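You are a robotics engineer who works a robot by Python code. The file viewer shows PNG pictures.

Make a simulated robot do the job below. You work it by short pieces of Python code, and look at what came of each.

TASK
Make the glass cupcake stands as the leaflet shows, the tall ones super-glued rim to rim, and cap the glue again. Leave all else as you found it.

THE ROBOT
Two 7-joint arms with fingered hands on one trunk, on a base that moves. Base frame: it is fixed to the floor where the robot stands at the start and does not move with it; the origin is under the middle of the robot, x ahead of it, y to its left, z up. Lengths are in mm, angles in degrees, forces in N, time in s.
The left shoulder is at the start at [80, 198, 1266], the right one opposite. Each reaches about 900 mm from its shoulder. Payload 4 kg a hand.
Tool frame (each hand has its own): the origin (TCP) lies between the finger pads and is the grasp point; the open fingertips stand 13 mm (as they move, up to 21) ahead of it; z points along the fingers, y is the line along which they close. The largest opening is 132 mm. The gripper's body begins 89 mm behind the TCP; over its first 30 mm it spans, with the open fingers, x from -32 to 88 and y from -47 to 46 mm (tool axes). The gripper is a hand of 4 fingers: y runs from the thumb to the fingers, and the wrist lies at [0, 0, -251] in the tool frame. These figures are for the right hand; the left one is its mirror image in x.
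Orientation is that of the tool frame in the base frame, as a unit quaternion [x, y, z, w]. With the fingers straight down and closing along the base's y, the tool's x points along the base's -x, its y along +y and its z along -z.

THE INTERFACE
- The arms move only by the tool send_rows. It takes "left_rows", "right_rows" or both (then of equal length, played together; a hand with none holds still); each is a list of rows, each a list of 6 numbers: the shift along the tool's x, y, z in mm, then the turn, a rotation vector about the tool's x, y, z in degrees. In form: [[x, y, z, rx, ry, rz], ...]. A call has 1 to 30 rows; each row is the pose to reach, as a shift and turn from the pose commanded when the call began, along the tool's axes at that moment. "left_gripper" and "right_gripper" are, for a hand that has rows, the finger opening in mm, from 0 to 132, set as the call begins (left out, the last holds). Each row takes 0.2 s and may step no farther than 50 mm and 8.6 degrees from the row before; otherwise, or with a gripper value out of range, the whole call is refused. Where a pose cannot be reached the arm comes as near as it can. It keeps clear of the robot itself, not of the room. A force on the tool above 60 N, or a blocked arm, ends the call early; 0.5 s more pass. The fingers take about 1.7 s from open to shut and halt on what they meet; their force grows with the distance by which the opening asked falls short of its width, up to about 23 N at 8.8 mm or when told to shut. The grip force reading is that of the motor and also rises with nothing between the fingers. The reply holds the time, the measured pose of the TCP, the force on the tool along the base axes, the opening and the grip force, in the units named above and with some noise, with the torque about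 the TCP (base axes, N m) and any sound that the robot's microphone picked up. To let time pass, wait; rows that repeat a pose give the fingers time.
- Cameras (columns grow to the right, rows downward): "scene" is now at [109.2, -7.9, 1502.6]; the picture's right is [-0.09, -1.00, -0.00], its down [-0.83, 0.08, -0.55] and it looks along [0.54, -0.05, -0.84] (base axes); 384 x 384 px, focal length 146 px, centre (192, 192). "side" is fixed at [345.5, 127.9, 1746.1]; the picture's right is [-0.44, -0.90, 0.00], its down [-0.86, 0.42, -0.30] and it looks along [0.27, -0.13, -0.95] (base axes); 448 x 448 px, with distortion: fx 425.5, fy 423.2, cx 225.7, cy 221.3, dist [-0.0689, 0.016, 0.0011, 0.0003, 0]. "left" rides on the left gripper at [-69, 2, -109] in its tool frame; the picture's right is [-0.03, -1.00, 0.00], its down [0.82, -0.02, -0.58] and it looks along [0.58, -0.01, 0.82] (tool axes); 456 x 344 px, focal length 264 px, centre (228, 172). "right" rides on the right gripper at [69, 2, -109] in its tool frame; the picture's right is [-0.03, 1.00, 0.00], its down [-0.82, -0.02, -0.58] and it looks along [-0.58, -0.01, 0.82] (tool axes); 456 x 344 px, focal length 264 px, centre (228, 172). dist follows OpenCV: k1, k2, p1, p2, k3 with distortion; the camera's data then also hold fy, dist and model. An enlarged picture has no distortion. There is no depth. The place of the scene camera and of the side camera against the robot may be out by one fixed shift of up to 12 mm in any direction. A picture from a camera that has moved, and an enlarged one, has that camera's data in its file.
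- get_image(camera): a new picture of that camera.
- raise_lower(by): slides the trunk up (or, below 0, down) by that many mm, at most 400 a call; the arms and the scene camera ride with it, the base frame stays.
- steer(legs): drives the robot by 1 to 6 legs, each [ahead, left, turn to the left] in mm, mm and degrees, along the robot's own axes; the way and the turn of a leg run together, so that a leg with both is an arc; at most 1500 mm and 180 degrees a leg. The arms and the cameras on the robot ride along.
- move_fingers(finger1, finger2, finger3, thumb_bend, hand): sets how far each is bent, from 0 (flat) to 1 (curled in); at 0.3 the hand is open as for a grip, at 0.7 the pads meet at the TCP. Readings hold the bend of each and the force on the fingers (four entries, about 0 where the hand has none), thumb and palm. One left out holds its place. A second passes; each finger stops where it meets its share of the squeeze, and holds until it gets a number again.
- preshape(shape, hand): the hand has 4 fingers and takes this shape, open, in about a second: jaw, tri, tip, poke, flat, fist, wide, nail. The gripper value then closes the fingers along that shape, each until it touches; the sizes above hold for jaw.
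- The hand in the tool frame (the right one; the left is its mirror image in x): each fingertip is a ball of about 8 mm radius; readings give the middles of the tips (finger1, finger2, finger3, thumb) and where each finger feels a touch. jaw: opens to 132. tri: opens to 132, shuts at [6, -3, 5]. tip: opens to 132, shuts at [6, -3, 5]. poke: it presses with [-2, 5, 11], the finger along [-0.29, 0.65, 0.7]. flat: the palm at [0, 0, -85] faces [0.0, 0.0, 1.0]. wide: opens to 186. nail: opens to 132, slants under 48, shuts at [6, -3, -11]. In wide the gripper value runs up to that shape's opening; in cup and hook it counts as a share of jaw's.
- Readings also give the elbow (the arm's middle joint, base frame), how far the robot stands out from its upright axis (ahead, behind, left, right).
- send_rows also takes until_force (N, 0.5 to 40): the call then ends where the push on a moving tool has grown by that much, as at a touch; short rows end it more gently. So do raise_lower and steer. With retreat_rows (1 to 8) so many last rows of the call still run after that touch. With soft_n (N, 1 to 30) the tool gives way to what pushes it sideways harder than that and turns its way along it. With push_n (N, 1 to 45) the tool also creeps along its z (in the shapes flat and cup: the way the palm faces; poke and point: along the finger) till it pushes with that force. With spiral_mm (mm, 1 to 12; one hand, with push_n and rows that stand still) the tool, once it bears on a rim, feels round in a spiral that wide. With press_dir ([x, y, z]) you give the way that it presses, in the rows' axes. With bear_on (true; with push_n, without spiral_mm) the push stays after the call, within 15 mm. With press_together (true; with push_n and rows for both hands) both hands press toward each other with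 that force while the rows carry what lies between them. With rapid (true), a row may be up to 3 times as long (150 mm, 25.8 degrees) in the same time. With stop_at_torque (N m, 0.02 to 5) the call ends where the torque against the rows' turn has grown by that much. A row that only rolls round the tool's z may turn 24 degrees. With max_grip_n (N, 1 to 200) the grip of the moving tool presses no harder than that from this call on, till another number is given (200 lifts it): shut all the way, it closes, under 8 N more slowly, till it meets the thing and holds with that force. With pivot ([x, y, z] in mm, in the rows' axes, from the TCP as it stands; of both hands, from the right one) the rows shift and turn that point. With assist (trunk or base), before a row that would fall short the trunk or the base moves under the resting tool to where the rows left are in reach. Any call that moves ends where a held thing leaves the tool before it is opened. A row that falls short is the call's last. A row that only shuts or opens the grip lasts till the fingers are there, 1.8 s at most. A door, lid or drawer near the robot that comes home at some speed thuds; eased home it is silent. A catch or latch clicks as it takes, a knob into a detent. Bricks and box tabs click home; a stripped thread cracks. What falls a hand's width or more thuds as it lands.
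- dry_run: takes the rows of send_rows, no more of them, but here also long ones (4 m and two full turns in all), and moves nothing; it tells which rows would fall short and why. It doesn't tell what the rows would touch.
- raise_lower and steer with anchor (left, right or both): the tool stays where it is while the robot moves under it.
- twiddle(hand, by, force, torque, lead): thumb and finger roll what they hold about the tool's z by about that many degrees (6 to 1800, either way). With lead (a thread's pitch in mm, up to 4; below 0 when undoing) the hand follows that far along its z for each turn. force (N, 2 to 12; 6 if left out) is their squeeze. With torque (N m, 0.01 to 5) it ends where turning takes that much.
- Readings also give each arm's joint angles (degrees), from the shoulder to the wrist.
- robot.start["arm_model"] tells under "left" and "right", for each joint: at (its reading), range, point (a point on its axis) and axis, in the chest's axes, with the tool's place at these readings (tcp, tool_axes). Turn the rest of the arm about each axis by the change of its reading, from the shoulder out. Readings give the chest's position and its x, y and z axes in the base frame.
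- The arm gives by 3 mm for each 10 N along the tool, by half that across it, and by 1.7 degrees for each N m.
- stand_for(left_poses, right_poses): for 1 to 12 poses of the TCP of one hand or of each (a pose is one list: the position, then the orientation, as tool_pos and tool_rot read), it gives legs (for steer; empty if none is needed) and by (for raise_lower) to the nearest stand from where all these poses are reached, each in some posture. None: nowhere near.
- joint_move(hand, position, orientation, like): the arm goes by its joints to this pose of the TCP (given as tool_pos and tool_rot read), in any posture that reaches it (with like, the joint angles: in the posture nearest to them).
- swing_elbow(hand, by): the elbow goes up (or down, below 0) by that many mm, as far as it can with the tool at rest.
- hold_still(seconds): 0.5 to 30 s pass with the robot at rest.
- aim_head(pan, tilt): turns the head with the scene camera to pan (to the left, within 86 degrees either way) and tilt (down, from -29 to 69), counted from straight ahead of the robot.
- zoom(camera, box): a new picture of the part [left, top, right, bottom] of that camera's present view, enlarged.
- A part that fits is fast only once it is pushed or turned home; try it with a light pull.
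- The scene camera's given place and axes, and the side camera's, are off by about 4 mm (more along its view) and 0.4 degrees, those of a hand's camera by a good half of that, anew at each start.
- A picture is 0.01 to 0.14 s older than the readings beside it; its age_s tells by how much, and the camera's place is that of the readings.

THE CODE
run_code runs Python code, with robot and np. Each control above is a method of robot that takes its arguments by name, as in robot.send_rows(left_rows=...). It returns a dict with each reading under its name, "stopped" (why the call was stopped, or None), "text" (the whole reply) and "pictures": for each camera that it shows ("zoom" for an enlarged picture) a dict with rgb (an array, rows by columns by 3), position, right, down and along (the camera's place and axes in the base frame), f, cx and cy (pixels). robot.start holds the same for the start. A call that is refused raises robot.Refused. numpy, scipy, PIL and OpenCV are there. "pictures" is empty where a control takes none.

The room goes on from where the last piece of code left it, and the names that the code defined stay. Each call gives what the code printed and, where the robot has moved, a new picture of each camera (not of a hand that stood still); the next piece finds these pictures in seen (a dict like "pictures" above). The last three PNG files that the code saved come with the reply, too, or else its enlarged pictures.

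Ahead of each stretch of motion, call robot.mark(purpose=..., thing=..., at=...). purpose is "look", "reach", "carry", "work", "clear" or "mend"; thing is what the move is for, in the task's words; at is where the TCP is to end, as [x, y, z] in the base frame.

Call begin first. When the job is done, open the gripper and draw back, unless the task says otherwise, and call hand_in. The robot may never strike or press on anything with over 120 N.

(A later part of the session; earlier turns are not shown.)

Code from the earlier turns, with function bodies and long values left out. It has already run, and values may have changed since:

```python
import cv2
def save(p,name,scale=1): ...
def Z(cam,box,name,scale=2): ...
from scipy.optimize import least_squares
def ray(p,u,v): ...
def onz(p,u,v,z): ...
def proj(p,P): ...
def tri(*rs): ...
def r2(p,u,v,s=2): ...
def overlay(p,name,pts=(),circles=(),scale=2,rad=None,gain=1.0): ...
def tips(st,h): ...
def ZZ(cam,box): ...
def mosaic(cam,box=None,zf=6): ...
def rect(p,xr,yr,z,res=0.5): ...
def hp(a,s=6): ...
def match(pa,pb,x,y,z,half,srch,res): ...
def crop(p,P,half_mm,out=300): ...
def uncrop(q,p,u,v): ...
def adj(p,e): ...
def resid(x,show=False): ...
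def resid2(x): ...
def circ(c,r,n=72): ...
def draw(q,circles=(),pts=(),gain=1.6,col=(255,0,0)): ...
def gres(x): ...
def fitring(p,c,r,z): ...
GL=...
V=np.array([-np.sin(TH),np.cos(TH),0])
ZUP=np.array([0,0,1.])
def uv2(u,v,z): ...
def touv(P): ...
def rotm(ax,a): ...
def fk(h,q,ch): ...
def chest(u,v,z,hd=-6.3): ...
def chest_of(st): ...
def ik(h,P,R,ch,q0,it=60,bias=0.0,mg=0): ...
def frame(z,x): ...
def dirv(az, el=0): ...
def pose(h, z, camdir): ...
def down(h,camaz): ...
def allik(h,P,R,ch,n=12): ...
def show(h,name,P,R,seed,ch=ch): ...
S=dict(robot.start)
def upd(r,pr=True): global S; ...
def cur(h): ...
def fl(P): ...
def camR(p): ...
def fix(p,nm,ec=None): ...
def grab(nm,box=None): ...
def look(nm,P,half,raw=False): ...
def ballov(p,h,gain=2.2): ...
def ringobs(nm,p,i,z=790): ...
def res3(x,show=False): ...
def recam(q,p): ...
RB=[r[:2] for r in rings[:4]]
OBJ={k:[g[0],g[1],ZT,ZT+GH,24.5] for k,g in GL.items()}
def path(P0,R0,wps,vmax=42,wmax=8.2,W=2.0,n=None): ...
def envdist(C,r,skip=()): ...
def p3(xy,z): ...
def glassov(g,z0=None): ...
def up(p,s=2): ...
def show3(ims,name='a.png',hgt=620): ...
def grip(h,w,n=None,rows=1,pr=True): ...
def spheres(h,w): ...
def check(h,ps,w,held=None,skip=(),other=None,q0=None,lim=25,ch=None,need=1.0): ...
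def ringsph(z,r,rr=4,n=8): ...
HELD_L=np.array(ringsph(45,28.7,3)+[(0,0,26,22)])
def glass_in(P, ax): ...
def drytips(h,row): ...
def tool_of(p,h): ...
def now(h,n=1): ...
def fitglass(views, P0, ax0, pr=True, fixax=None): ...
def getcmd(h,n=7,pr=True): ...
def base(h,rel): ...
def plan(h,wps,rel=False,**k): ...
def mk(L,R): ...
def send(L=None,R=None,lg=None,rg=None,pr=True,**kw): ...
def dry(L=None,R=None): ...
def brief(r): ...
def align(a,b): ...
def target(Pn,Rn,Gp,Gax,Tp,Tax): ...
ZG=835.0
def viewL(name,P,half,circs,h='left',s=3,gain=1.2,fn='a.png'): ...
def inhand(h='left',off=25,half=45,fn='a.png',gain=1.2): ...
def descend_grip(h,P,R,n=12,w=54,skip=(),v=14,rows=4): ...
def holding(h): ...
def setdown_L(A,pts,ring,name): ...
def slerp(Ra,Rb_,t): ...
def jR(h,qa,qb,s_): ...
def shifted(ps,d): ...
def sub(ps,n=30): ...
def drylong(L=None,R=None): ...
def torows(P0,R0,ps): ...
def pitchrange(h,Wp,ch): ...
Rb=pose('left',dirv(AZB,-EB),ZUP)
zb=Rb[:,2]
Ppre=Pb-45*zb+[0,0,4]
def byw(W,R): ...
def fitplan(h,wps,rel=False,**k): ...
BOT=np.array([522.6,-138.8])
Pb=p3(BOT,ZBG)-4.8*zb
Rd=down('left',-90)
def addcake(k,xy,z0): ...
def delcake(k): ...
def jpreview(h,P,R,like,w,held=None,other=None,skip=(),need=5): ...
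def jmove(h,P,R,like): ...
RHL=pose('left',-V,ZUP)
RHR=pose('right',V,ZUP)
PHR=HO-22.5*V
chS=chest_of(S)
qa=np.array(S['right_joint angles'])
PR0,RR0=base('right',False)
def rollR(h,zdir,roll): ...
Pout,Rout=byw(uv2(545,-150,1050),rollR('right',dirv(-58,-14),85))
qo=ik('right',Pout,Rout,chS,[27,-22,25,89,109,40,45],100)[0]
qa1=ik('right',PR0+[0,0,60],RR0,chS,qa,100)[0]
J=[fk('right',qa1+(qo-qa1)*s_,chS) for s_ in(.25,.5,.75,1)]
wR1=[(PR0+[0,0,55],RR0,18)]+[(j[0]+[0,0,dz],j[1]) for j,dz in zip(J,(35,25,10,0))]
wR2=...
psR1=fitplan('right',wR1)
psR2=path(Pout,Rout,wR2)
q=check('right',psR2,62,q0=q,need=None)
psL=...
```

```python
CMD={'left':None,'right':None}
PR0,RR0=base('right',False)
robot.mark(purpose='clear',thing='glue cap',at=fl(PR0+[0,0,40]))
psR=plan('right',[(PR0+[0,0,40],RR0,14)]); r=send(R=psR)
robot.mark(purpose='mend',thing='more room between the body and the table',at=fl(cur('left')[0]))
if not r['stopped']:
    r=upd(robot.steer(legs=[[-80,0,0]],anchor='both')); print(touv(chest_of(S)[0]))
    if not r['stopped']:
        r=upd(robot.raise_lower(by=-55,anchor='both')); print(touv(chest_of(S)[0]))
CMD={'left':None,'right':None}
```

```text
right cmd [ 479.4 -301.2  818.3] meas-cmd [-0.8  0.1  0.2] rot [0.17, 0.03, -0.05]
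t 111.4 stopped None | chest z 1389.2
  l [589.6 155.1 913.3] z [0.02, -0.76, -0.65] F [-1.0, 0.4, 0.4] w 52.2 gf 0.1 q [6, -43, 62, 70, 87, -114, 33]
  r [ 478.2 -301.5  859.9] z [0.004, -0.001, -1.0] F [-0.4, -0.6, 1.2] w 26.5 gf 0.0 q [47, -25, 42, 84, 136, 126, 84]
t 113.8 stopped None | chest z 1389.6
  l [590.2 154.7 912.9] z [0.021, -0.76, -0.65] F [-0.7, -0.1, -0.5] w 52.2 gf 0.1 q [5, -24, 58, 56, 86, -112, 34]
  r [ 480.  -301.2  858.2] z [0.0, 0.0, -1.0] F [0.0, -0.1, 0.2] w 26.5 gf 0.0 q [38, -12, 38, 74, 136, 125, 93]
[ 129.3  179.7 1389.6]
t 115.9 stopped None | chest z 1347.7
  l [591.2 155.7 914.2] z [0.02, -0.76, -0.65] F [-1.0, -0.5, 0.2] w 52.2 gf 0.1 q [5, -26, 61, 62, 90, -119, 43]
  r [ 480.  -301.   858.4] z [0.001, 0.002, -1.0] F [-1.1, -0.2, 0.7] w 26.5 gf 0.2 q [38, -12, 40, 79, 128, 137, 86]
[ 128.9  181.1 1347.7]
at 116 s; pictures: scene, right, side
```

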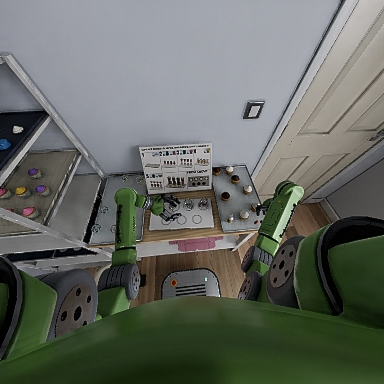

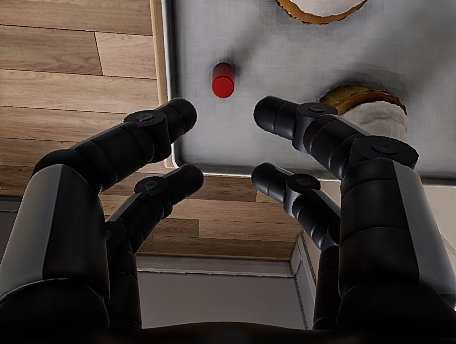

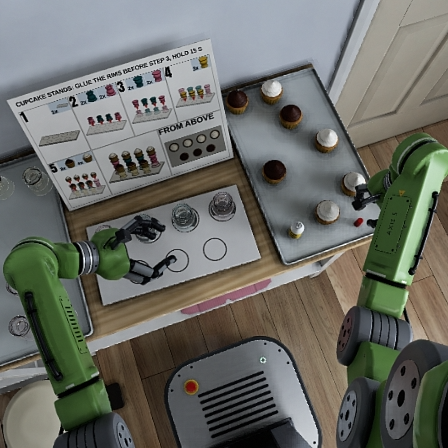

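```python
chS=chest_of(S)
qg=show('left','bottle',Pb,Rb,[-40,10,10,50,120,-50,-20],chS)
for i in (3,0): show('left','  glue b%d'%i,np.r_[RB[i],903]+28*dirv(-55),pose('left',dirv(-55,-15),-ZUP),qg+[0,0,0,0,0,0,-140],chS)
for k in ('Pm','Pf','Tf','Tl2'): show('left',k,p3(GL[k],ZG),Rd,[25,-10,30,80,45,-125,15],chS)
for i in (3,0): show('right','place b%d'%i,p3(RB[i],920),down('right',90),[-10,0,30,70,45,-125,0],chS)
HO=uv2(600,181,1020); PHL=HO+22.5*V; PHR=HO-22.5*V
show('right','HO',PHR-45*V,RHR,[14,-20,24,87,138,-131,44],chS)
print(pitchrange('right',uv2(550,-135,1040),chS))
qa=np.array(S['right_joint angles']); PR0,RR0=base('right',False)
Pout,Rout=byw(uv2(530,-150,1050),rollR('right',dirv(-52,-12),85))
qo=ik('right',Pout,Rout,chS,[22,-10,25,80,109,40,45],100)[0]; print(qo)
J=[fk('right',qa+(qo-qa)*s_,chS) for s_ in(.25,.5,.75,1)]
wR1=[(j[0]+[0,0,dz],j[1]) for j,dz in zip(J,(45,35,15,0))]
wR2=[byw(uv2(555,-135,1040),rollR('right',dirv(-19,-6),72)),byw(uv2(575,-130,1030),rollR('right',dirv(20,-7),45)),byw(uv2(592,-135,1022),rollR('right',dirv(60,-4),18)),(PHR-45*V,RHR)]
psR1=fitplan('right',wR1); psR2=path(Pout,Rout,wR2); print(len(psR1),len(psR2))
q=check('right',psR1,26,need=None); q=check('right',psR2,62,q0=q,need=None)
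psL=fitplan('left',[(uv2(612,400,935),pose('left',dirv(-90,-70),ZUP),36),(p3(GL['Pm'],905),Rd,36),(p3(GL['Pm'],868),Rd,16)])
check('left',psL,52,need=None)
dry(L=psL,R=psR1)
t=dry(R=sub(psR1,10)+sub(psR2,14)+sub(path(PHR-45*V,RHR,[(p3(RB[3],960),down('right',90))]),6))
```

```text
l bottle [-35.1   6.8  12.1  47.6 105.6 -55.8  -3.5] err 0.0 0.0 elbow [ 295.3  317.5 1033.8] wrist [513.  165.8 878.8]
l   glue b3 [ -24.4   -9.5   23.2   71.9   78.1  -37.2 -154.3] err 0.0 0.0 elbow [ 249.3  360.1 1027.5] wrist [524.3 236.6 968. ]
l   glue b0 [  20.7   -9.3   24.5   70.1  102.2  -89.6 -154.6] err 0.0 0.0 elbow [ 254.5  397.8 1029.4] wrist [535.6 505.5 968. ]
l Pm [  21.2    3.9   30.6   66.7   44.7 -126.4   23.3] err 0.0 0.0 elbow [ 333.4  429.2 1062.3] wrist [ 618.5  541.2 1086.3]
l Pf [  28.   -12.8   35.9   81.7   48.5 -132.3   20.3] err 0.0 0.0 elbow [ 260.9  408.6 1043.6] wrist [ 529.   552.5 1086.3]
l Tf [  39.1    2.2   29.8   70.3   45.8 -128.1    6.5] err 0.0 0.0 elbow [ 304.1  459.2 1056.6] wrist [ 540.8  652.8 1086.3]
l Tl2 [  29.9   22.3   20.5   52.6   39.4 -117.3    9.3] err 0.0 0.0 elbow [ 383.4  481.8 1093.7] wrist [ 649.1  635.7 1086.3]
r place b3 [  -9.6   -1.7   52.    59.8   55.7 -142.4   65.5] err 0.0 0.0 elbow [ 352.9    9.5 1100.4] wrist [ 647.5   60.6 1171.3]
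r place b0 [ -37.2   34.3   28.7   34.9   41.5 -121.2   79. ] err 0.0 0.0 elbow [ 414.9  142.8 1165. ] wrist [ 658.9  329.5 1171.3]
r HO [  17.5    0.9   23.4   68.4  142.5 -136.9   54.5] err 0.0 0.0 elbow [ 307.5  -46.6 1041.5] wrist [ 600.1 -137.8 1019.9]
[(-26, 19, 11), (-15, 19, 12), (-4, 19, 12), (7, 19, 11), (18, 19, 10), (29, 19, 8), (40, 19, 5), (51, 19, 2), (62, 19, -1), (73, 19, -6), (84, 19, -11), (95, 19, -17)]
   right cmd [ 479.1 -301.1  858.6] meas-cmd [ 0.9  0.1 -0.2] rot [0.17, 0.01, 0.01]
[ 22.8 -13.5  29.6  83.8 115.2  42.4  38.4]
19 23
 check right 19 rows; ik (0.0, 0.0, 18) q [ 22.8 -14.2  31.1  82.7 114.9  42.2  38.9] {}
 check right 23 rows; ik (0.0, 0.0, 22) q [  17.5  -11.8   58.9   35.5  139.2 -136.6   43.7] {}
   left cmd [590.8 154.4 913.4] meas-cmd [0.4 1.3 0.8] rot [0.11, 0.02, -0.07]
 check left 14 rows; ik (0.0, 0.0, 13) q [  21.2   -4.2   51.9   53.7   45.  -126.7   23.5] {'Pm': (16.6, 13, 15)}
 dry: every row is in reach
 dry: every row is in reach
at 116 s; pictures: scene, side
```

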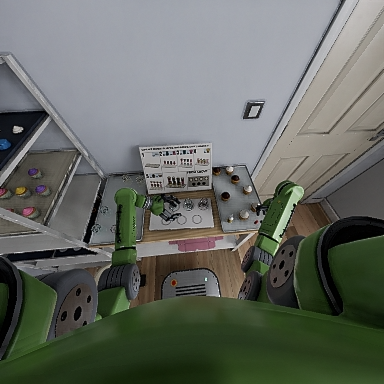

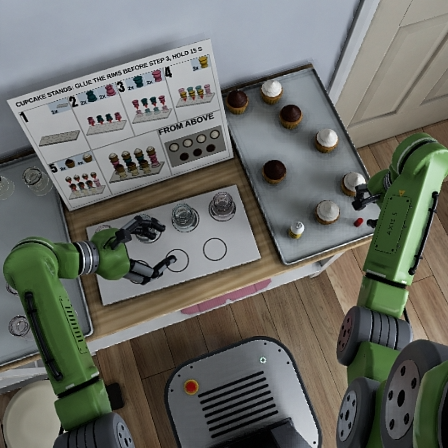

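```python
Pout,Rout=byw(uv2(530,-150,1045),rollR('right',dirv(-52,-3),85))
qo=ik('right',Pout,Rout,chS,[22,-10,25,80,109,40,45],100)[0]
J=[fk('right',qa+(qo-qa)*s_,chS) for s_ in(.25,.5,.75,1)]
wR1=[(j[0]+[0,0,dz],j[1]) for j,dz in zip(J,(45,35,15,0))]
wR2=[byw(uv2(555,-135,1038),rollR('right',dirv(-19,7),72)),byw(uv2(575,-130,1030),rollR('right',dirv(20,4),45)),byw(uv2(592,-135,1022),rollR('right',dirv(60,1),18)),(PHR-45*V,RHR)]
psR1=fitplan('right',wR1); psR2=path(Pout,Rout,wR2)
q=check('right',psR1,26); q=check('right',psR2,62,q0=q)
assert 'every row' in dry(R=sub(psR1,10)+sub(psR2,14)+sub(path(PHR-45*V,RHR,[(p3(RB[3],960),down('right',90))]),6))
robot.mark(purpose='reach',thing='upper pink glass',at=fl(p3(GL['Pm'],ZG)))
r=send(L=psL,R=psR1)
A=viewL('',p3(GL['Pm'],825),50,glassov(GL['Pm']),s=2); print(now('left')[0],GL['Pm'])
```

```text
check right 19 rows; ik (0.0, 0.0, 18) q [ 22.8 -13.5  29.6  82.9 101.5  36.7  53.1] {}
 check right 22 rows; ik (0.0, 0.0, 21) q [  17.5    3.9   16.6   73.4  142.8 -136.8   55.7] {}
 dry: every row is in reach
t 120.7 stopped None | chest z 1347.1
  l [673.6 470.3 868.7] z [-0.003, -0.0, -1.0] F [-0.6, -0.1, -0.4] w 52.2 gf 0.1 q [21, -2, 47, 59, 47, -130, 26]
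  r [ 641.1 -419.6 1033.1] z [0.613, -0.788, -0.052] F [1.0, -0.3, 0.0] w 26.5 gf 0.0 q [23, -15, 32, 82, 102, 37, 53]
[675.2 469.2 867.8] [674.3 470.1]
at 121 s; pictures: scene, right, left, side, a.png
```

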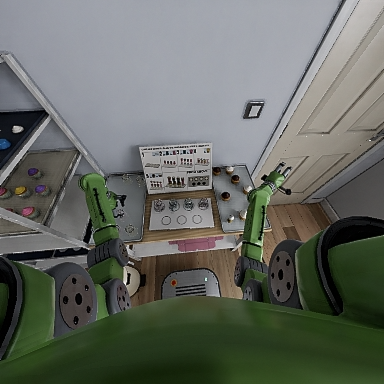

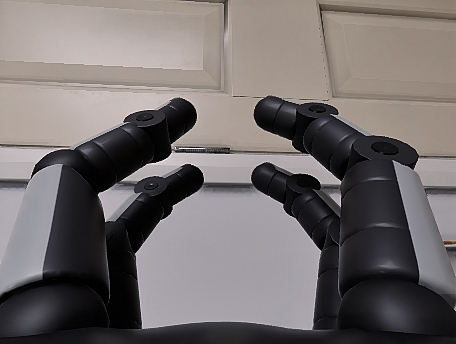

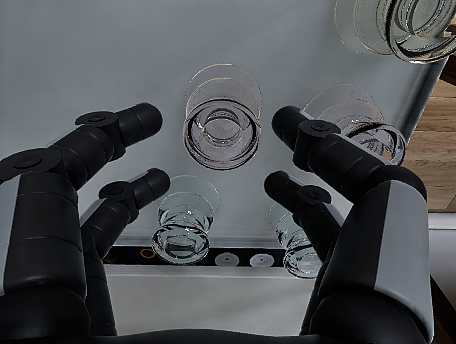

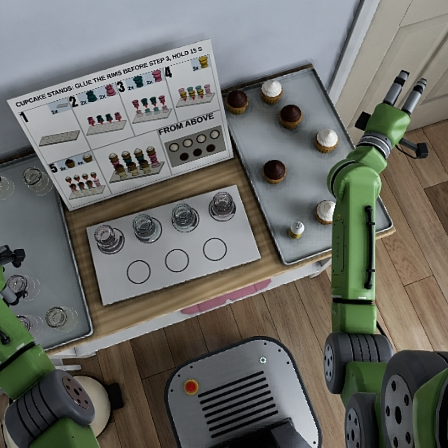

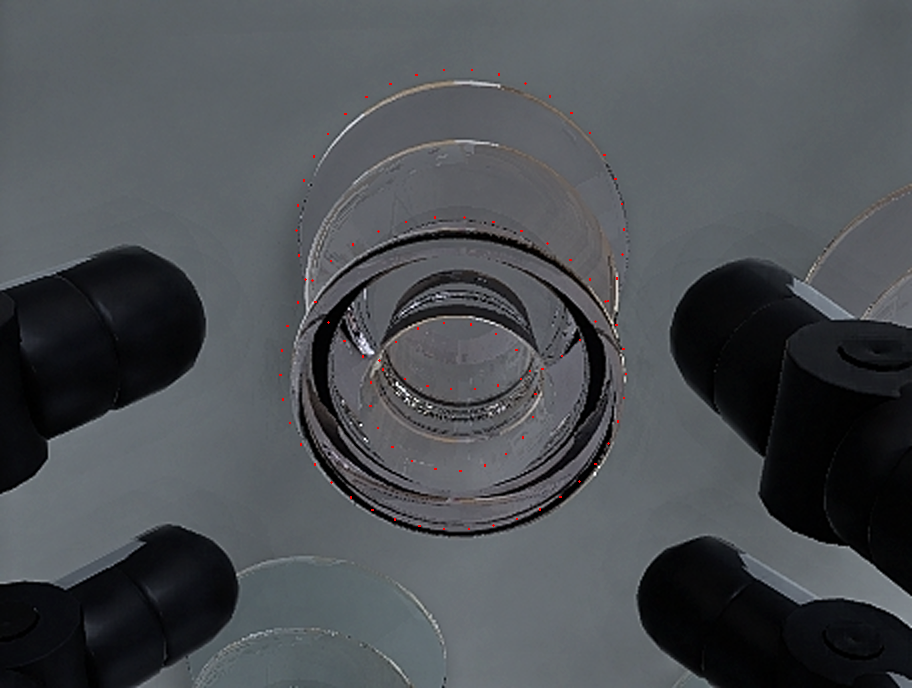

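```python
GL['Pm']=GL['Pm']+1.5*V[:2]
r=descend_grip('left',p3(GL['Pm'],ZG),Rd,w=52)
assert holding('left'); del OBJ['Pm']
robot.mark(purpose='carry',thing='upper pink glass, to turn it over between the hands',at=fl(PHL))
r=upd(robot.preshape(shape='jaw',hand='right'),False)
def toHO():
    P0,R0=base('left',False)
    return fitplan('left',[(P0+[0,0,72],R0,22),((P0+PHL)/2*[1,1,0]+[0,0,965],pose('left',dirv(-90,-48),ZUP),40),(PHL,RHL,36)])
psL=toHO(); psR=fitplan('right',wR2)
n=max(len(psL),len(psR))
check('left',psL+[psL[-1]]*(n-len(psL)),22,HELD_L,other=('right',66,psR)); check('right',psR,100); assert 'every row' in dry(L=psL,R=psR)
r=send(L=psL,R=psR,rg=66); print(S['left_fingertips'],S['left_finger forces'],S['right_fingertips'])
def hoview():
    Pn,Rn=now('left'); G=Pn+Rn@[0,0,25]
    a=up(look('left',G,48),2); b=up(look('right',G,48),2); c=crop(look('side',G,60),G-15*V,70,688); d=crop(look('scene',G,60),G-15*V,70,688)
    return a,b,c,d
a,b,c,d=hoview(); Pn,Rn=now('left'); gm=glass_in(Pn+Rn@[-2.5,-2,52.5],-Rn[:,2])
show3([draw(x,gm,gain=1.3) for x in(a,b)],'a.png',660); show3([draw(x,gm,gain=1.3) for x in(c,d)],'b.png',688)
```

```text
check left 5 rows; ik (0.0, 0.0, 4) q [  21.6   -1.3   43.7   55.6   41.7 -121.3   19.9] {'Pm': (4.3, 4, 0), 'Pf': (12.1, 4, 11)}
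t 124.9 stopped None | chest z 1347.1
  l [673.7 471.9 835. ] z [-0.003, -0.0, -1.0] F [0.8, 0.3, 0.3] w 22.0 gf 8.5 q [22, -1, 41, 58, 43, -123, 21]
  r [ 641.2 -419.5 1033.3] z [0.613, -0.788, -0.052] F [-0.2, -0.7, -0.4] w 26.5 gf 0.1 q [23, -15, 32, 82, 102, 37, 53]
   left_mean force [-0.14, 0.0, -0.21]
   left_touch [[-13.4, 12.7, 8.5], [15.4, 12.5, 1.1], [14.0, -15.1, 10.5], [-15.8, -18.5, -2.8]]
   right_mean force [-0.07, -0.07, 0.02]
   tips [[-17.2, 16.0, 5.3], [18.3, 14.4, 3.7], [17.3, -16.3, 5.0], [-18.4, -18.7, 5.0]] ff [8.3, 5.8, 8.4, 0.0, 5.5, 0.1]
 check left 24 rows; ik (0.0, 0.0, 23) q [  10.8  -14.7   59.4   38.8  133.1 -125.9   37.8] {'table': (10.3, 0, 33), 'Pf': (24.5, 0, 11)}
 check right 24 rows; ik (0.0, 0.0, 23) q [  17.4    4.1   16.    74.   142.8 -136.6   55.7] {}
 dry: every row is in reach
t 131.3 stopped None | chest z 1344.1
  l [ 620.2  137.1 1020.2] z [0.003, -1.0, -0.003] F [0.2, 0.2, -2.3] w 22.0 gf 12.2 q [11, -17, 66, 32, 132, -126, 36]
  r [ 608.    45.3 1020.1] z [-0.001, 1.0, 0.001] F [0.1, -0.6, 0.2] w 66.0 gf 0.0 q [18, -2, 28, 66, 143, -137, 55]
   left_touch [[-14.1, 13.4, 10.1], [16.0, 10.9, 2.2], [14.1, -15.3, 11.0], [-15.8, -18.1, -4.1]]
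[[-18.3, 14.9, 5.1], [17.9, 13.9, 4.0], [17.3, -16.3, 5.0], [-17.8, -18.4, 4.2]] [16.4, 10.3, 17.8, 0.0, 9.7, 0.0] [[17.9, 41.4, 5.4], [-18.4, 40.7, 5.8], [-18.0, -41.2, 4.2], [17.7, -41.6, 4.7]]
at 131 s; pictures: scene, right, left, side, a.png, b.png
```

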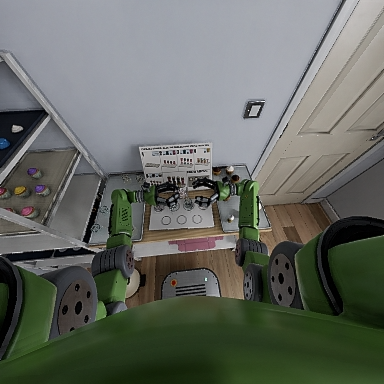

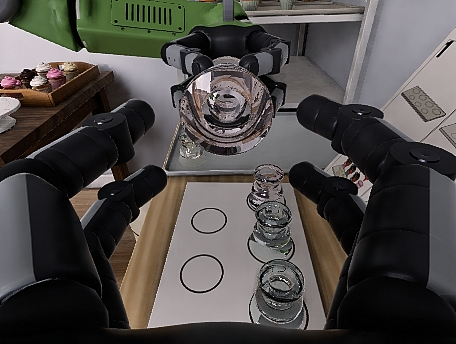

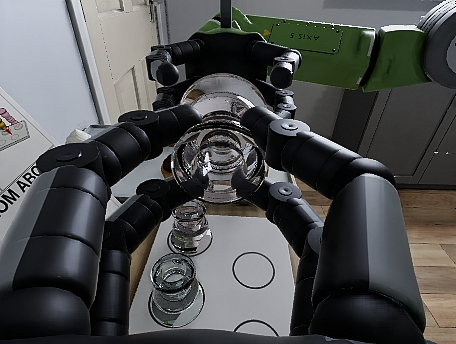

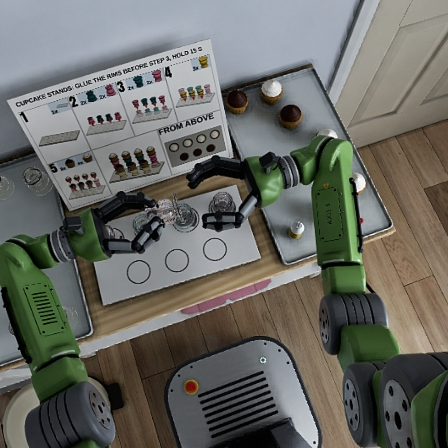

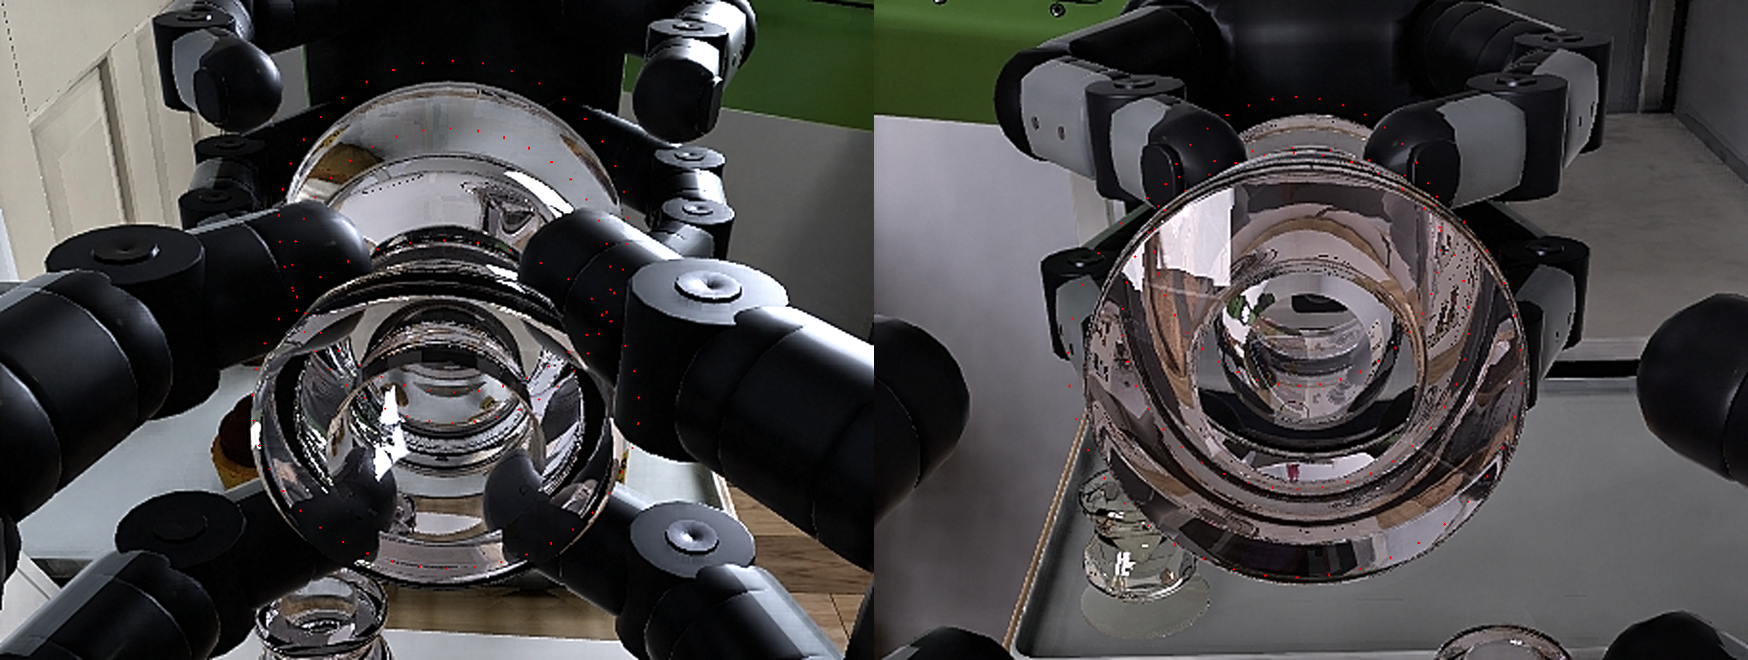

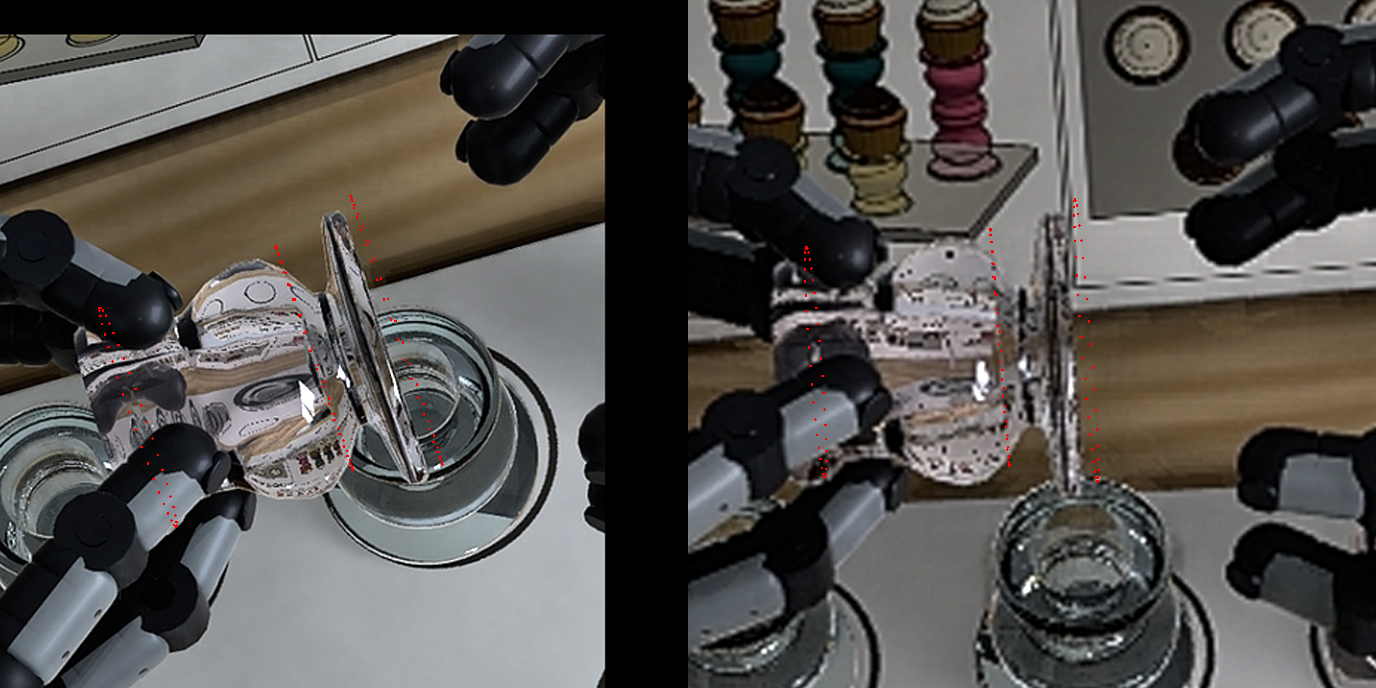

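```python
PR={'rim':(56.0,19.6,3.3),'foot':(2.0,26.8,1.8),'belly':(23.5,12.0,13.0)}
def fitglass(views,P0,ax0,pr=True,fixax=None,sp=5):
    ax0=np.array(ax0,float); e1=np.cross(ax0,[0.6,0.5,0.62]); e1/=np.linalg.norm(e1); e2=np.cross(ax0,e1)
    t=np.linspace(0,2*np.pi,720,endpoint=False)[:,None]
    def pose_(x):
        ax=ax0+e1*x[3]+e2*x[4]; ax/=np.linalg.norm(ax); return P0+x[:3],ax
    def f(x):
        P,ax=pose_(x); f1=np.cross(ax,e2); f1/=np.linalg.norm(f1); f2=np.cross(ax,f1); out=[]
        for p,dd in views:
            for part,uvs in dd.items():
                z,Rm,rt=PR[part]; C=P+ax*z+Rm*(f1*np.cos(t)+f2*np.sin(t))
                w=C-p['position']; dep=np.linalg.norm(w,axis=1); xy=proj(p,C); sc=p['f']/(w@p['along'])
                for uv in uvs:   # support-function residual along the outward normal of the nearest outline point
                    dd_=np.linalg.norm(xy-uv,axis=1)/sc; i=dd_.argmin(); o,d=ray(p,*uv); dist=np.linalg.norm(np.cross(C[i]-o,d))
                    inside=cv2.pointPolygonTest(cv2.convexHull(xy.astype(np.float32)),(float(uv[0]),float(uv[1])),False)>0
                    out.append(((-dist if inside else dist)-rt)/0.4)
        return np.r_[out,x[:3]/sp,x[3:]/(fixax or 0.08)]
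    s=least_squares(f,np.zeros(5),loss='soft_l1',x_scale=[1,1,1,.02,.02],diff_step=None); P,ax=pose_(s.x)
    if pr: print('foot',P,'axis',np.round(ax,3).tolist(),'res',np.round(s.fun[:-5]*0.4,1))
    return P,ax
def glass_in(P,ax):
    ax=np.array(ax,float); ax/=np.linalg.norm(ax); e1=np.cross(ax,[0.6,0.5,0.62]); e1/=np.linalg.norm(e1); e2=np.cross(ax,e1); t=np.linspace(0,2*np.pi,40,endpoint=False)[:,None]
    return [P+ax*z+r*(e1*np.cos(t)+e2*np.sin(t)) for z,r in((56,22.9),(2,28.6),(23.5,25))]
k=688/660
sc=lambda L,off=0,k=k:[((u-off)*k,v*k) for u,v in L]
va=(a,dict(foot=sc([(452,83),(290,195),(620,200),(350,115),(555,115)]),rim=sc([(252,430),(615,440),(435,588),(300,540),(570,550)])))
vb=(b,dict(foot=sc([(1085,400),(1535,370),(1305,160),(1310,582),(1140,225),(1475,215),(1150,520),(1480,515)],875)))
vc=(c,dict(foot=[(330,211),(422,484),(388,335),(355,240),(420,440)],belly=[(245,258),(300,499)]))
vd=(d,dict(foot=sc([(1053,212),(1071,493),(1076,350),(1067,250),(1079,450)],688,1),belly=sc([(950,236),(962,484)],688,1)))
G0_=Pn+Rn@[-2,-2,50]
for nm,vs in(('L',[va]),('R',[vb]),('fixed',[vc,vd]),('all',[va,vb,vc,vd])):
    print(nm,end=' '); Gf,Ga=fitglass(vs,G0_,-Rn[:,2]); print('   in L',Rn.T@(Gf-Pn))
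print(Pn,cur('left')[0],CMD['left'][0]); print(now('right')[0],cur('right')[0],CMD['right'][0])
gm=glass_in(Gf,Ga); tp=np.vstack([tips(S,'right'),tips(S,'left')])
show3([draw(x,gm,tp,gain=1.3) for x in(c,d)],'b.png',688)
```

```text
L foot [ 613.6   82.3 1018.8] axis [0.138, 0.988, -0.063] res [ 0.   0.1 -0.  -0.1 -0.  -0.  -0.1 -0.5  0.1  0.3]
   in L [ 0.3 -2.2 54.3]
R foot [ 615.5   82.  1021.2] axis [0.115, 0.993, 0.03] res [ 0.1 -0.3 -0.5 -0.1  0.1  0.6 -0.   0.3]
   in L [-2.2 -0.3 54.3]
fixed foot [ 612.9   88.5 1020.3] axis [0.143, 0.989, -0.036] res [ 0.6  0.7  0.  -0.   0.2  0.2  0.  -0.1 -0.   0.2 -0.  -0.4  0.1  0.2]
   in L [-1.2 -3.5 48.1]
all foot [ 614.1   87.7 1019.3] axis [0.128, 0.992, -0.009] res [ 0.5 -0.2 -0.3  0.2  0.2 -0.7 -1.7 -2.3 -1.3 -1.5 -0.7  2.5  0.1  0.5 -0.3  2.7 -0.4  2.4  0.2  1.5  0.2 -0.2 -0.1 -0.5  0.9 -0.3  0.7 -0.  -0.4
 -0.7 -0.4  0.8]
   in L [-0.2 -2.3 48.8]
[ 621.5  136.  1019.2] [ 620.2  137.1 1020.2] [ 618.7  136.4 1020. ]
[ 609.    45.3 1018.3] [ 608.    45.3 1020.1] [ 608.8   47.  1020. ]
at 131 s; pictures: b.png
```

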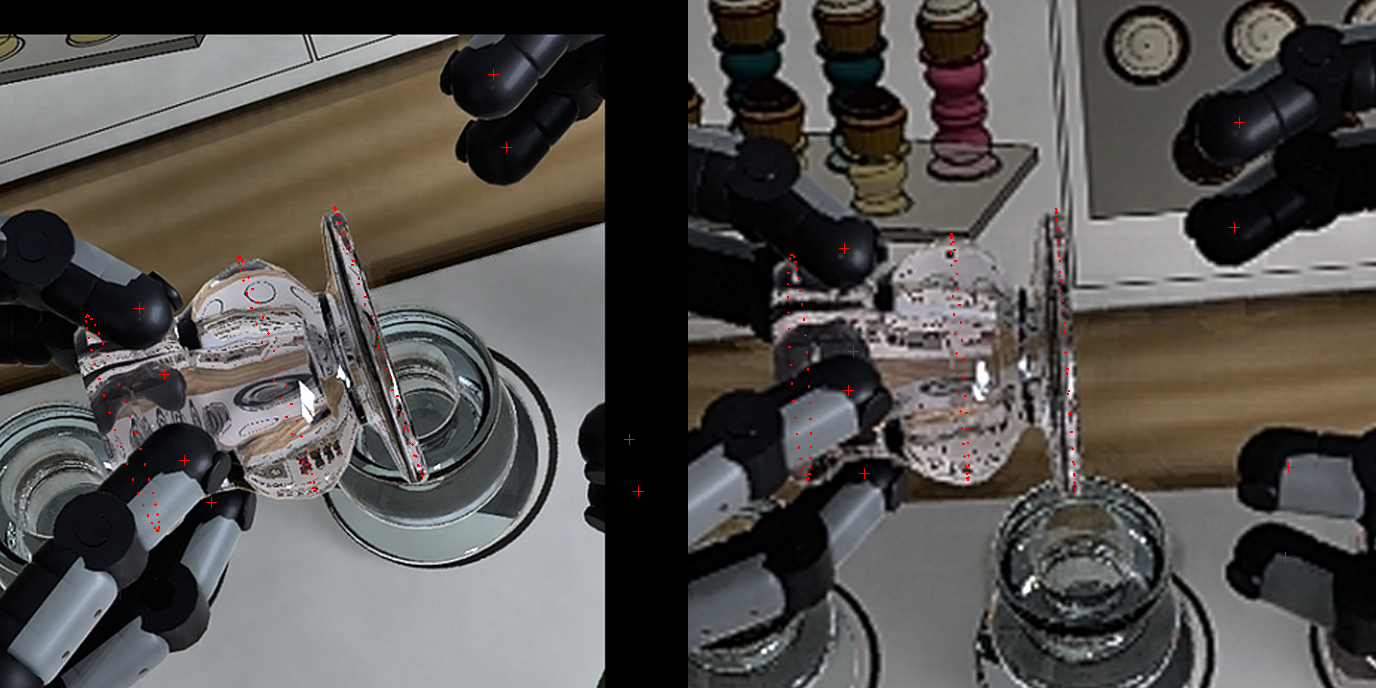

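```python
PR['rim']=(56.0,18.7,3.3); PR['foot']=(1.8,27.1,1.8)
def takeover(Gf,Ga,depth=8.5):
    Rt=align(RHR[:,2],Ga)@RHR; Pt=Gf+depth*Ga
    off=cur('right')[0]-base('right',False)[0]; Pt=Pt-0.5*off
    ps=plan('right',[(Pt-25*Ga,Rt,14),(Pt,Rt,12)]); 
    r=send(R=ps,pr=False); print(' target',Gf+depth*Ga,'got',cur('right')[0])
    return grip('right',0,12,rows=4)
Gf=np.array([613.9,88.0,1019.7]); Ga=np.array([0.13,0.991,-0.015]); Ga/=np.linalg.norm(Ga)
robot.mark(purpose='reach',thing='foot of the upper pink glass',at=fl(Gf+8.5*Ga))
r=takeover(Gf,Ga)
a,b,c,d=hoview(); gm=glass_in(Gf,Ga)
show3([draw(x,gm,gain=1.3) for x in(c,d)],'b.png',688)
```

```text
target [ 615.    96.4 1019.6] got [ 614.4   96.4 1018.1]
t 135.5 stopped None | chest z 1344.1
  l [ 619.9  136.9 1020.2] z [0.006, -1.0, 0.0] F [-0.6, -1.1, -0.8] w 22.1 gf 12.5 q [11, -17, 66, 32, 132, -126, 36]
  r [ 614.5   96.6 1018.2] z [0.02, 1.0, -0.014] F [0.8, 1.0, -0.3] w 32.2 gf 11.7 q [11, -5, 28, 71, 133, -123, 47]
   left_mean force [-0.11, -0.27, -1.82]
   left_touch [[-14.0, 13.2, 9.7], [16.5, 11.1, 2.5], [14.0, -14.6, 10.6], [-16.1, -18.2, -3.1]]
   right_mean force [0.21, 0.17, 0.2]
   right_touch [[15.0, 20.6, 7.7], [-15.8, 20.1, -0.9], [-15.5, -20.0, 3.8], [15.6, -25.7, -5.6]]
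   tips [[17.6, 22.1, 5.2], [-17.8, 18.6, 4.9], [-18.8, -21.3, 4.0], [19.1, -26.2, 5.1]] ff [10.5, 9.6, 10.9, 0.1, 9.0, 0.0]
at 136 s; pictures: scene, right, left, side, b.png
```

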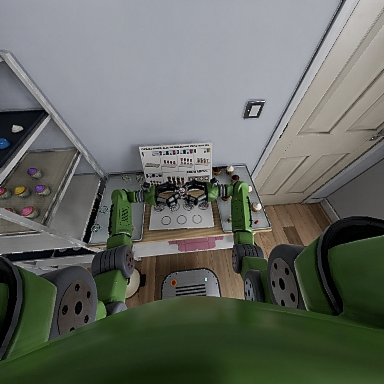

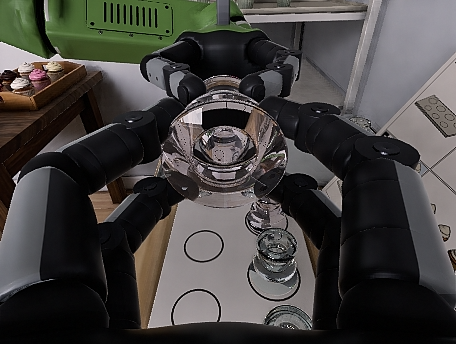

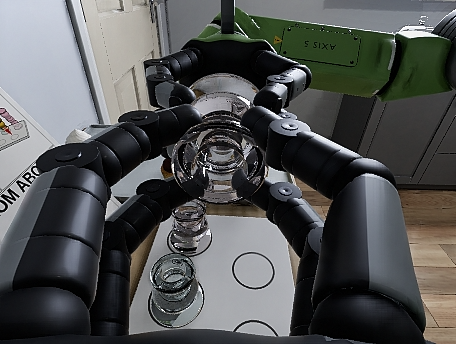

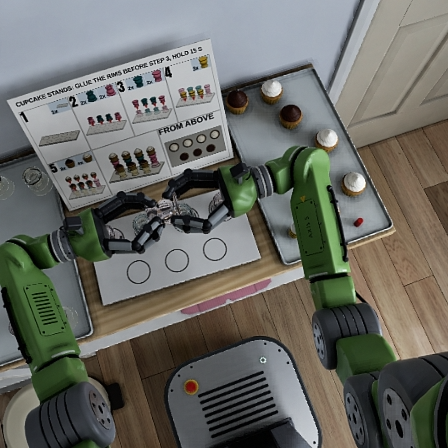

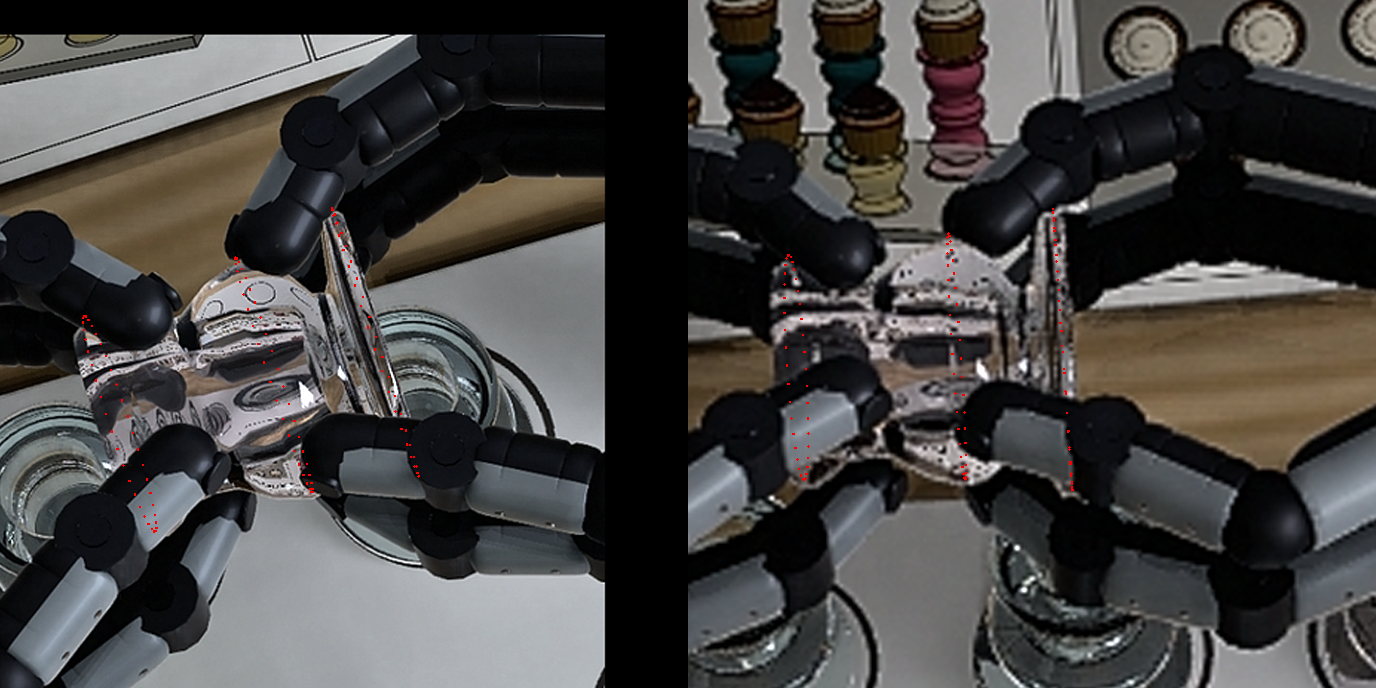

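```python
robot.mark(purpose='clear',thing='upper pink glass',at=fl(PHL+30*V))
r=grip('left',56); print(S['right_fingertips'],S['right_finger forces'])
def hoview2():
    Pn,Rn=now('right'); G=Pn+Rn@[0,0,22]
    c=crop(look('side',G,55),G,45,800); d=crop(look('scene',G,55),G,45,800); return c,d
c,d=hoview2()
show3([draw(x,gain=1.3) for x in(c,d)],'b.png',800)
```

```text
t 136.9 stopped None | chest z 1344.1
  l [ 620.1  137.3 1020.6] z [0.001, -1.0, -0.001] F [-0.3, 0.5, -0.8] w 55.4 gf 0.1 q [11, -17, 66, 32, 133, -126, 36]
  r [ 614.4   96.2 1017.8] z [0.021, 1.0, -0.013] F [0.1, -1.0, 0.7] w 32.2 gf 12.1 q [11, -5, 28, 71, 133, -123, 47]
   left_mean force [-0.4, -0.61, -0.78]
   right_mean force [0.35, 0.83, -0.18]
   right_touch [[15.8, 20.9, 9.0], [-15.9, 19.6, -1.0], [-14.3, -19.8, 5.3], [15.5, -24.9, -5.8]]
   tips [[-17.9, 34.4, 4.7], [17.9, 34.8, 4.6], [17.4, -36.7, 5.3], [-18.9, -35.4, 5.8]] ff [0.0, 0.1, 0.1, 0.0, 0.1, 0.1]
[[17.6, 22.1, 5.2], [-17.8, 18.6, 4.9], [-18.8, -21.3, 4.0], [19.1, -25.3, 4.8]] [11.8, 12.9, 12.9, 0.0, 10.7, 0.0]
at 137 s; pictures: scene, right, left, side, b.png
```

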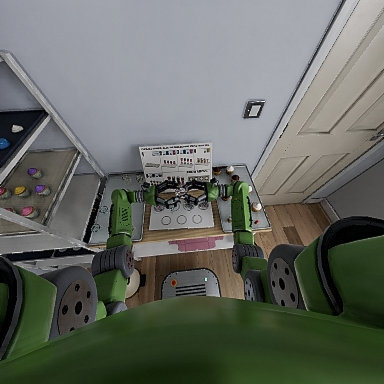

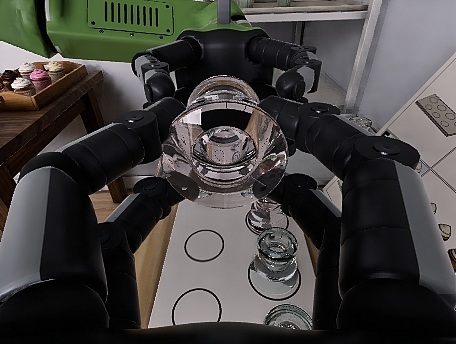

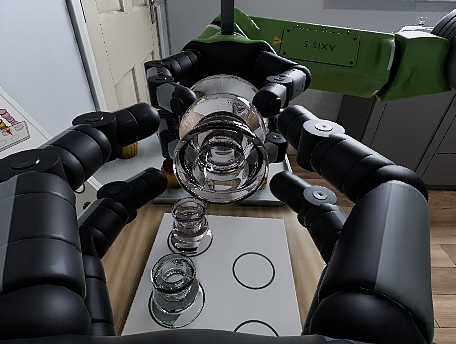

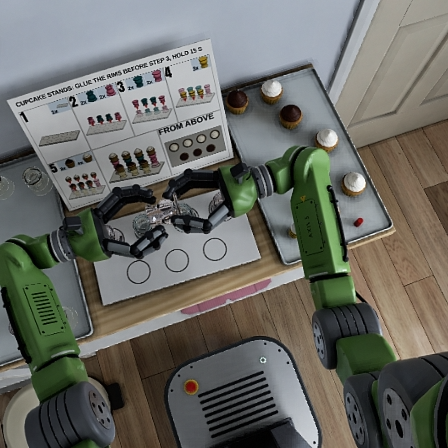

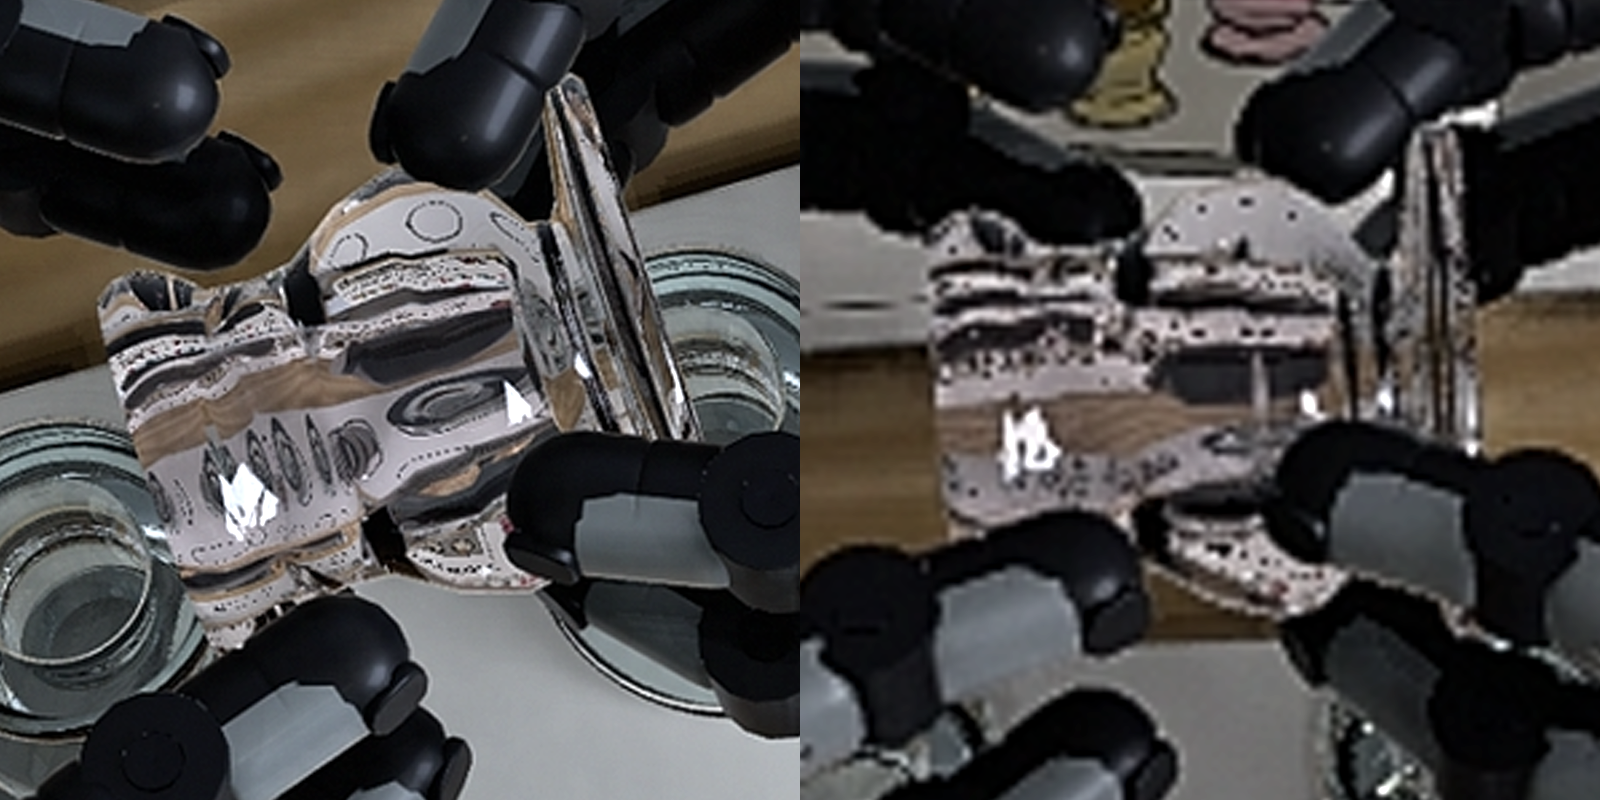

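```python
Pn,Rn=now('right')
Gf,Ga=fitglass([(c,dict(foot=[(563,73),(600,115),(650,280),(695,435)],belly=[(385,168),(470,594)],rim=[(96,305),(130,430),(175,560),(125,272)])),
                (d,dict(foot=sc([(1440,122),(1470,200),(1480,380)],800,1),belly=sc([(1255,178),(1270,612)],800,1),rim=sc([(930,280),(936,420),(945,500),(965,207)],800,1)))],Gf,Ga)
Pm_,Rm_=cur('right'); print('in R (reading)',Rm_.T@(Gf-Pm_),np.round(Rm_.T@Ga,3).tolist(),'in R (cam)',Rn.T@(Gf-Pn))
HELD_R=np.array(ringsph(-6.5,28.7,3)+[(0,0,15,25)]+ringsph(47.5,22.5,4))
RdR=down('right',90)
def after_HO(i,hov):
    PL0,RL0=base('left',False); PR0,RR0=base('right',False)
    psL=fitplan('left',[(PL0+40*V,RL0,16),(uv2(555,225,960),pose('left',dirv(-88,-6),ZUP),30),(uv2(530,90,875),Rb,40),(Ppre+[0,0,8]-12*zb,Rb,30),(Ppre,Rb,12)])
    psR=fitplan('right',[(PR0-25*V,RR0,10),(hov,RdR,30)])
    n=max(len(psL),len(psR)); psL=psL+[psL[-1]]*(n-len(psL)); psR=psR+[psR[-1]]*(n-len(psR))
    return psL,psR
Ppre=Pb-45*zb+[0,0,4]
hov=p3(RB[3],1005)-62*V
psL,psR=after_HO(3,hov)
_sph=spheres
def spheres(h,w):
    s=_sph(h,abs(w))
    return np.vstack([s,HELD_R]) if w<0 else s
check('left',psL,56,other=('right',-32,psR),need=None); check('right',psR,32,HELD_R,need=None); t=dry(L=psL,R=psR)
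```

```text
foot [ 613.6   87.7 1017.6] axis [0.128, 0.992, 0.015] res [ 0.3  0.  -0.4 -0.7 -0.3  0.3  0.3 -0.2 -0.4  0.1  0.2  0.2  0.  -1.2 -0.   0.1 -0.1 -0.4  0.3]
in R (reading) [-0.3  0.3 -8.5] [0.028, -0.002, 1.0] in R (cam) [-0.   0.4 -8.7]
 check left 17 rows; ik (0.0, 0.0, 16) q [-29.7  -9.5  35.1  42.4 104.2 -61.8   0.1] {'table': (19.5, 16, 10), 'board': (19.1, 16, 17), 'lips': (10.0, 16, 15), 'otherhand': (8.9, 0, 15)}
 check right 17 rows; ik (0.0, 0.0, 16) q [  -1.6   -7.    76.6   47.    68.9 -158.1   70.7] {}
 dry: every row is in reach
at 137 s; pictures: scene, side
```

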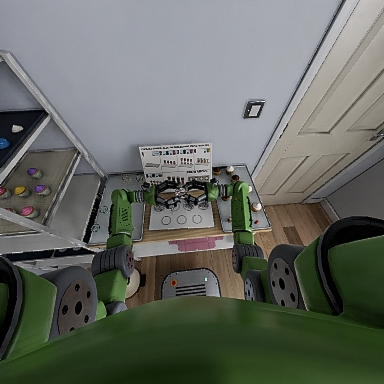

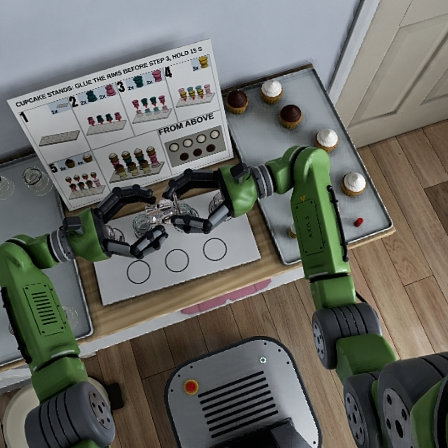

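```python
GIN=(Rm_.T@(Gf-Pm_),Rm_.T@Ga)
robot.mark(purpose='reach',thing='glue bottle',at=fl(Pb))
r=send(L=psL,R=psR,lg=52); print(S['right_fingertips'],S['right_finger forces'])
bprof=[(786,14.2),(829,14.2),(850,7),(872.3,1.3)]
A=up(look('left',p3(BOT,832),55),2); Bv=up(look('right',p3(RB[3],853),40),2)
def rimov(xy,z=853): return [circ((*xy,z),12.5,24),circ((*xy,z-4),22,36)]
show3([draw(A,[circ((*BOT,z),r_,30) for z,r_ in bprof],gain=1.2,col=(0,0,255)),draw(Bv,rimov(RB[3]),gain=1.2)],hgt=660)
```

```text
t 141.5 stopped None | chest z 1344.1
  l [523.7 -91.8 829.8] z [0.087, -0.963, -0.256] F [0.4, 0.4, 0.8] w 51.7 gf 0.1 q [-30, -12, 42, 35, 106, -62, -3]
  r [ 643.2  -72.  1003. ] z [0.003, 0.0, -1.0] F [-0.6, -0.3, 0.0] w 32.5 gf 11.9 q [-2, -6, 72, 52, 75, -165, 77]
   right_touch [[16.1, 20.8, 9.6], [-17.1, 20.1, -0.6], [-15.2, -19.5, 4.0], [16.0, -25.6, -5.6]]
[[18.1, 20.6, 3.5], [-17.5, 17.2, 4.6], [-17.4, -19.5, 3.9], [19.1, -25.3, 4.8]] [14.9, 14.1, 15.8, 0.1, 12.4, 0.0]
at 142 s; pictures: scene, right, left, side, a.png
```

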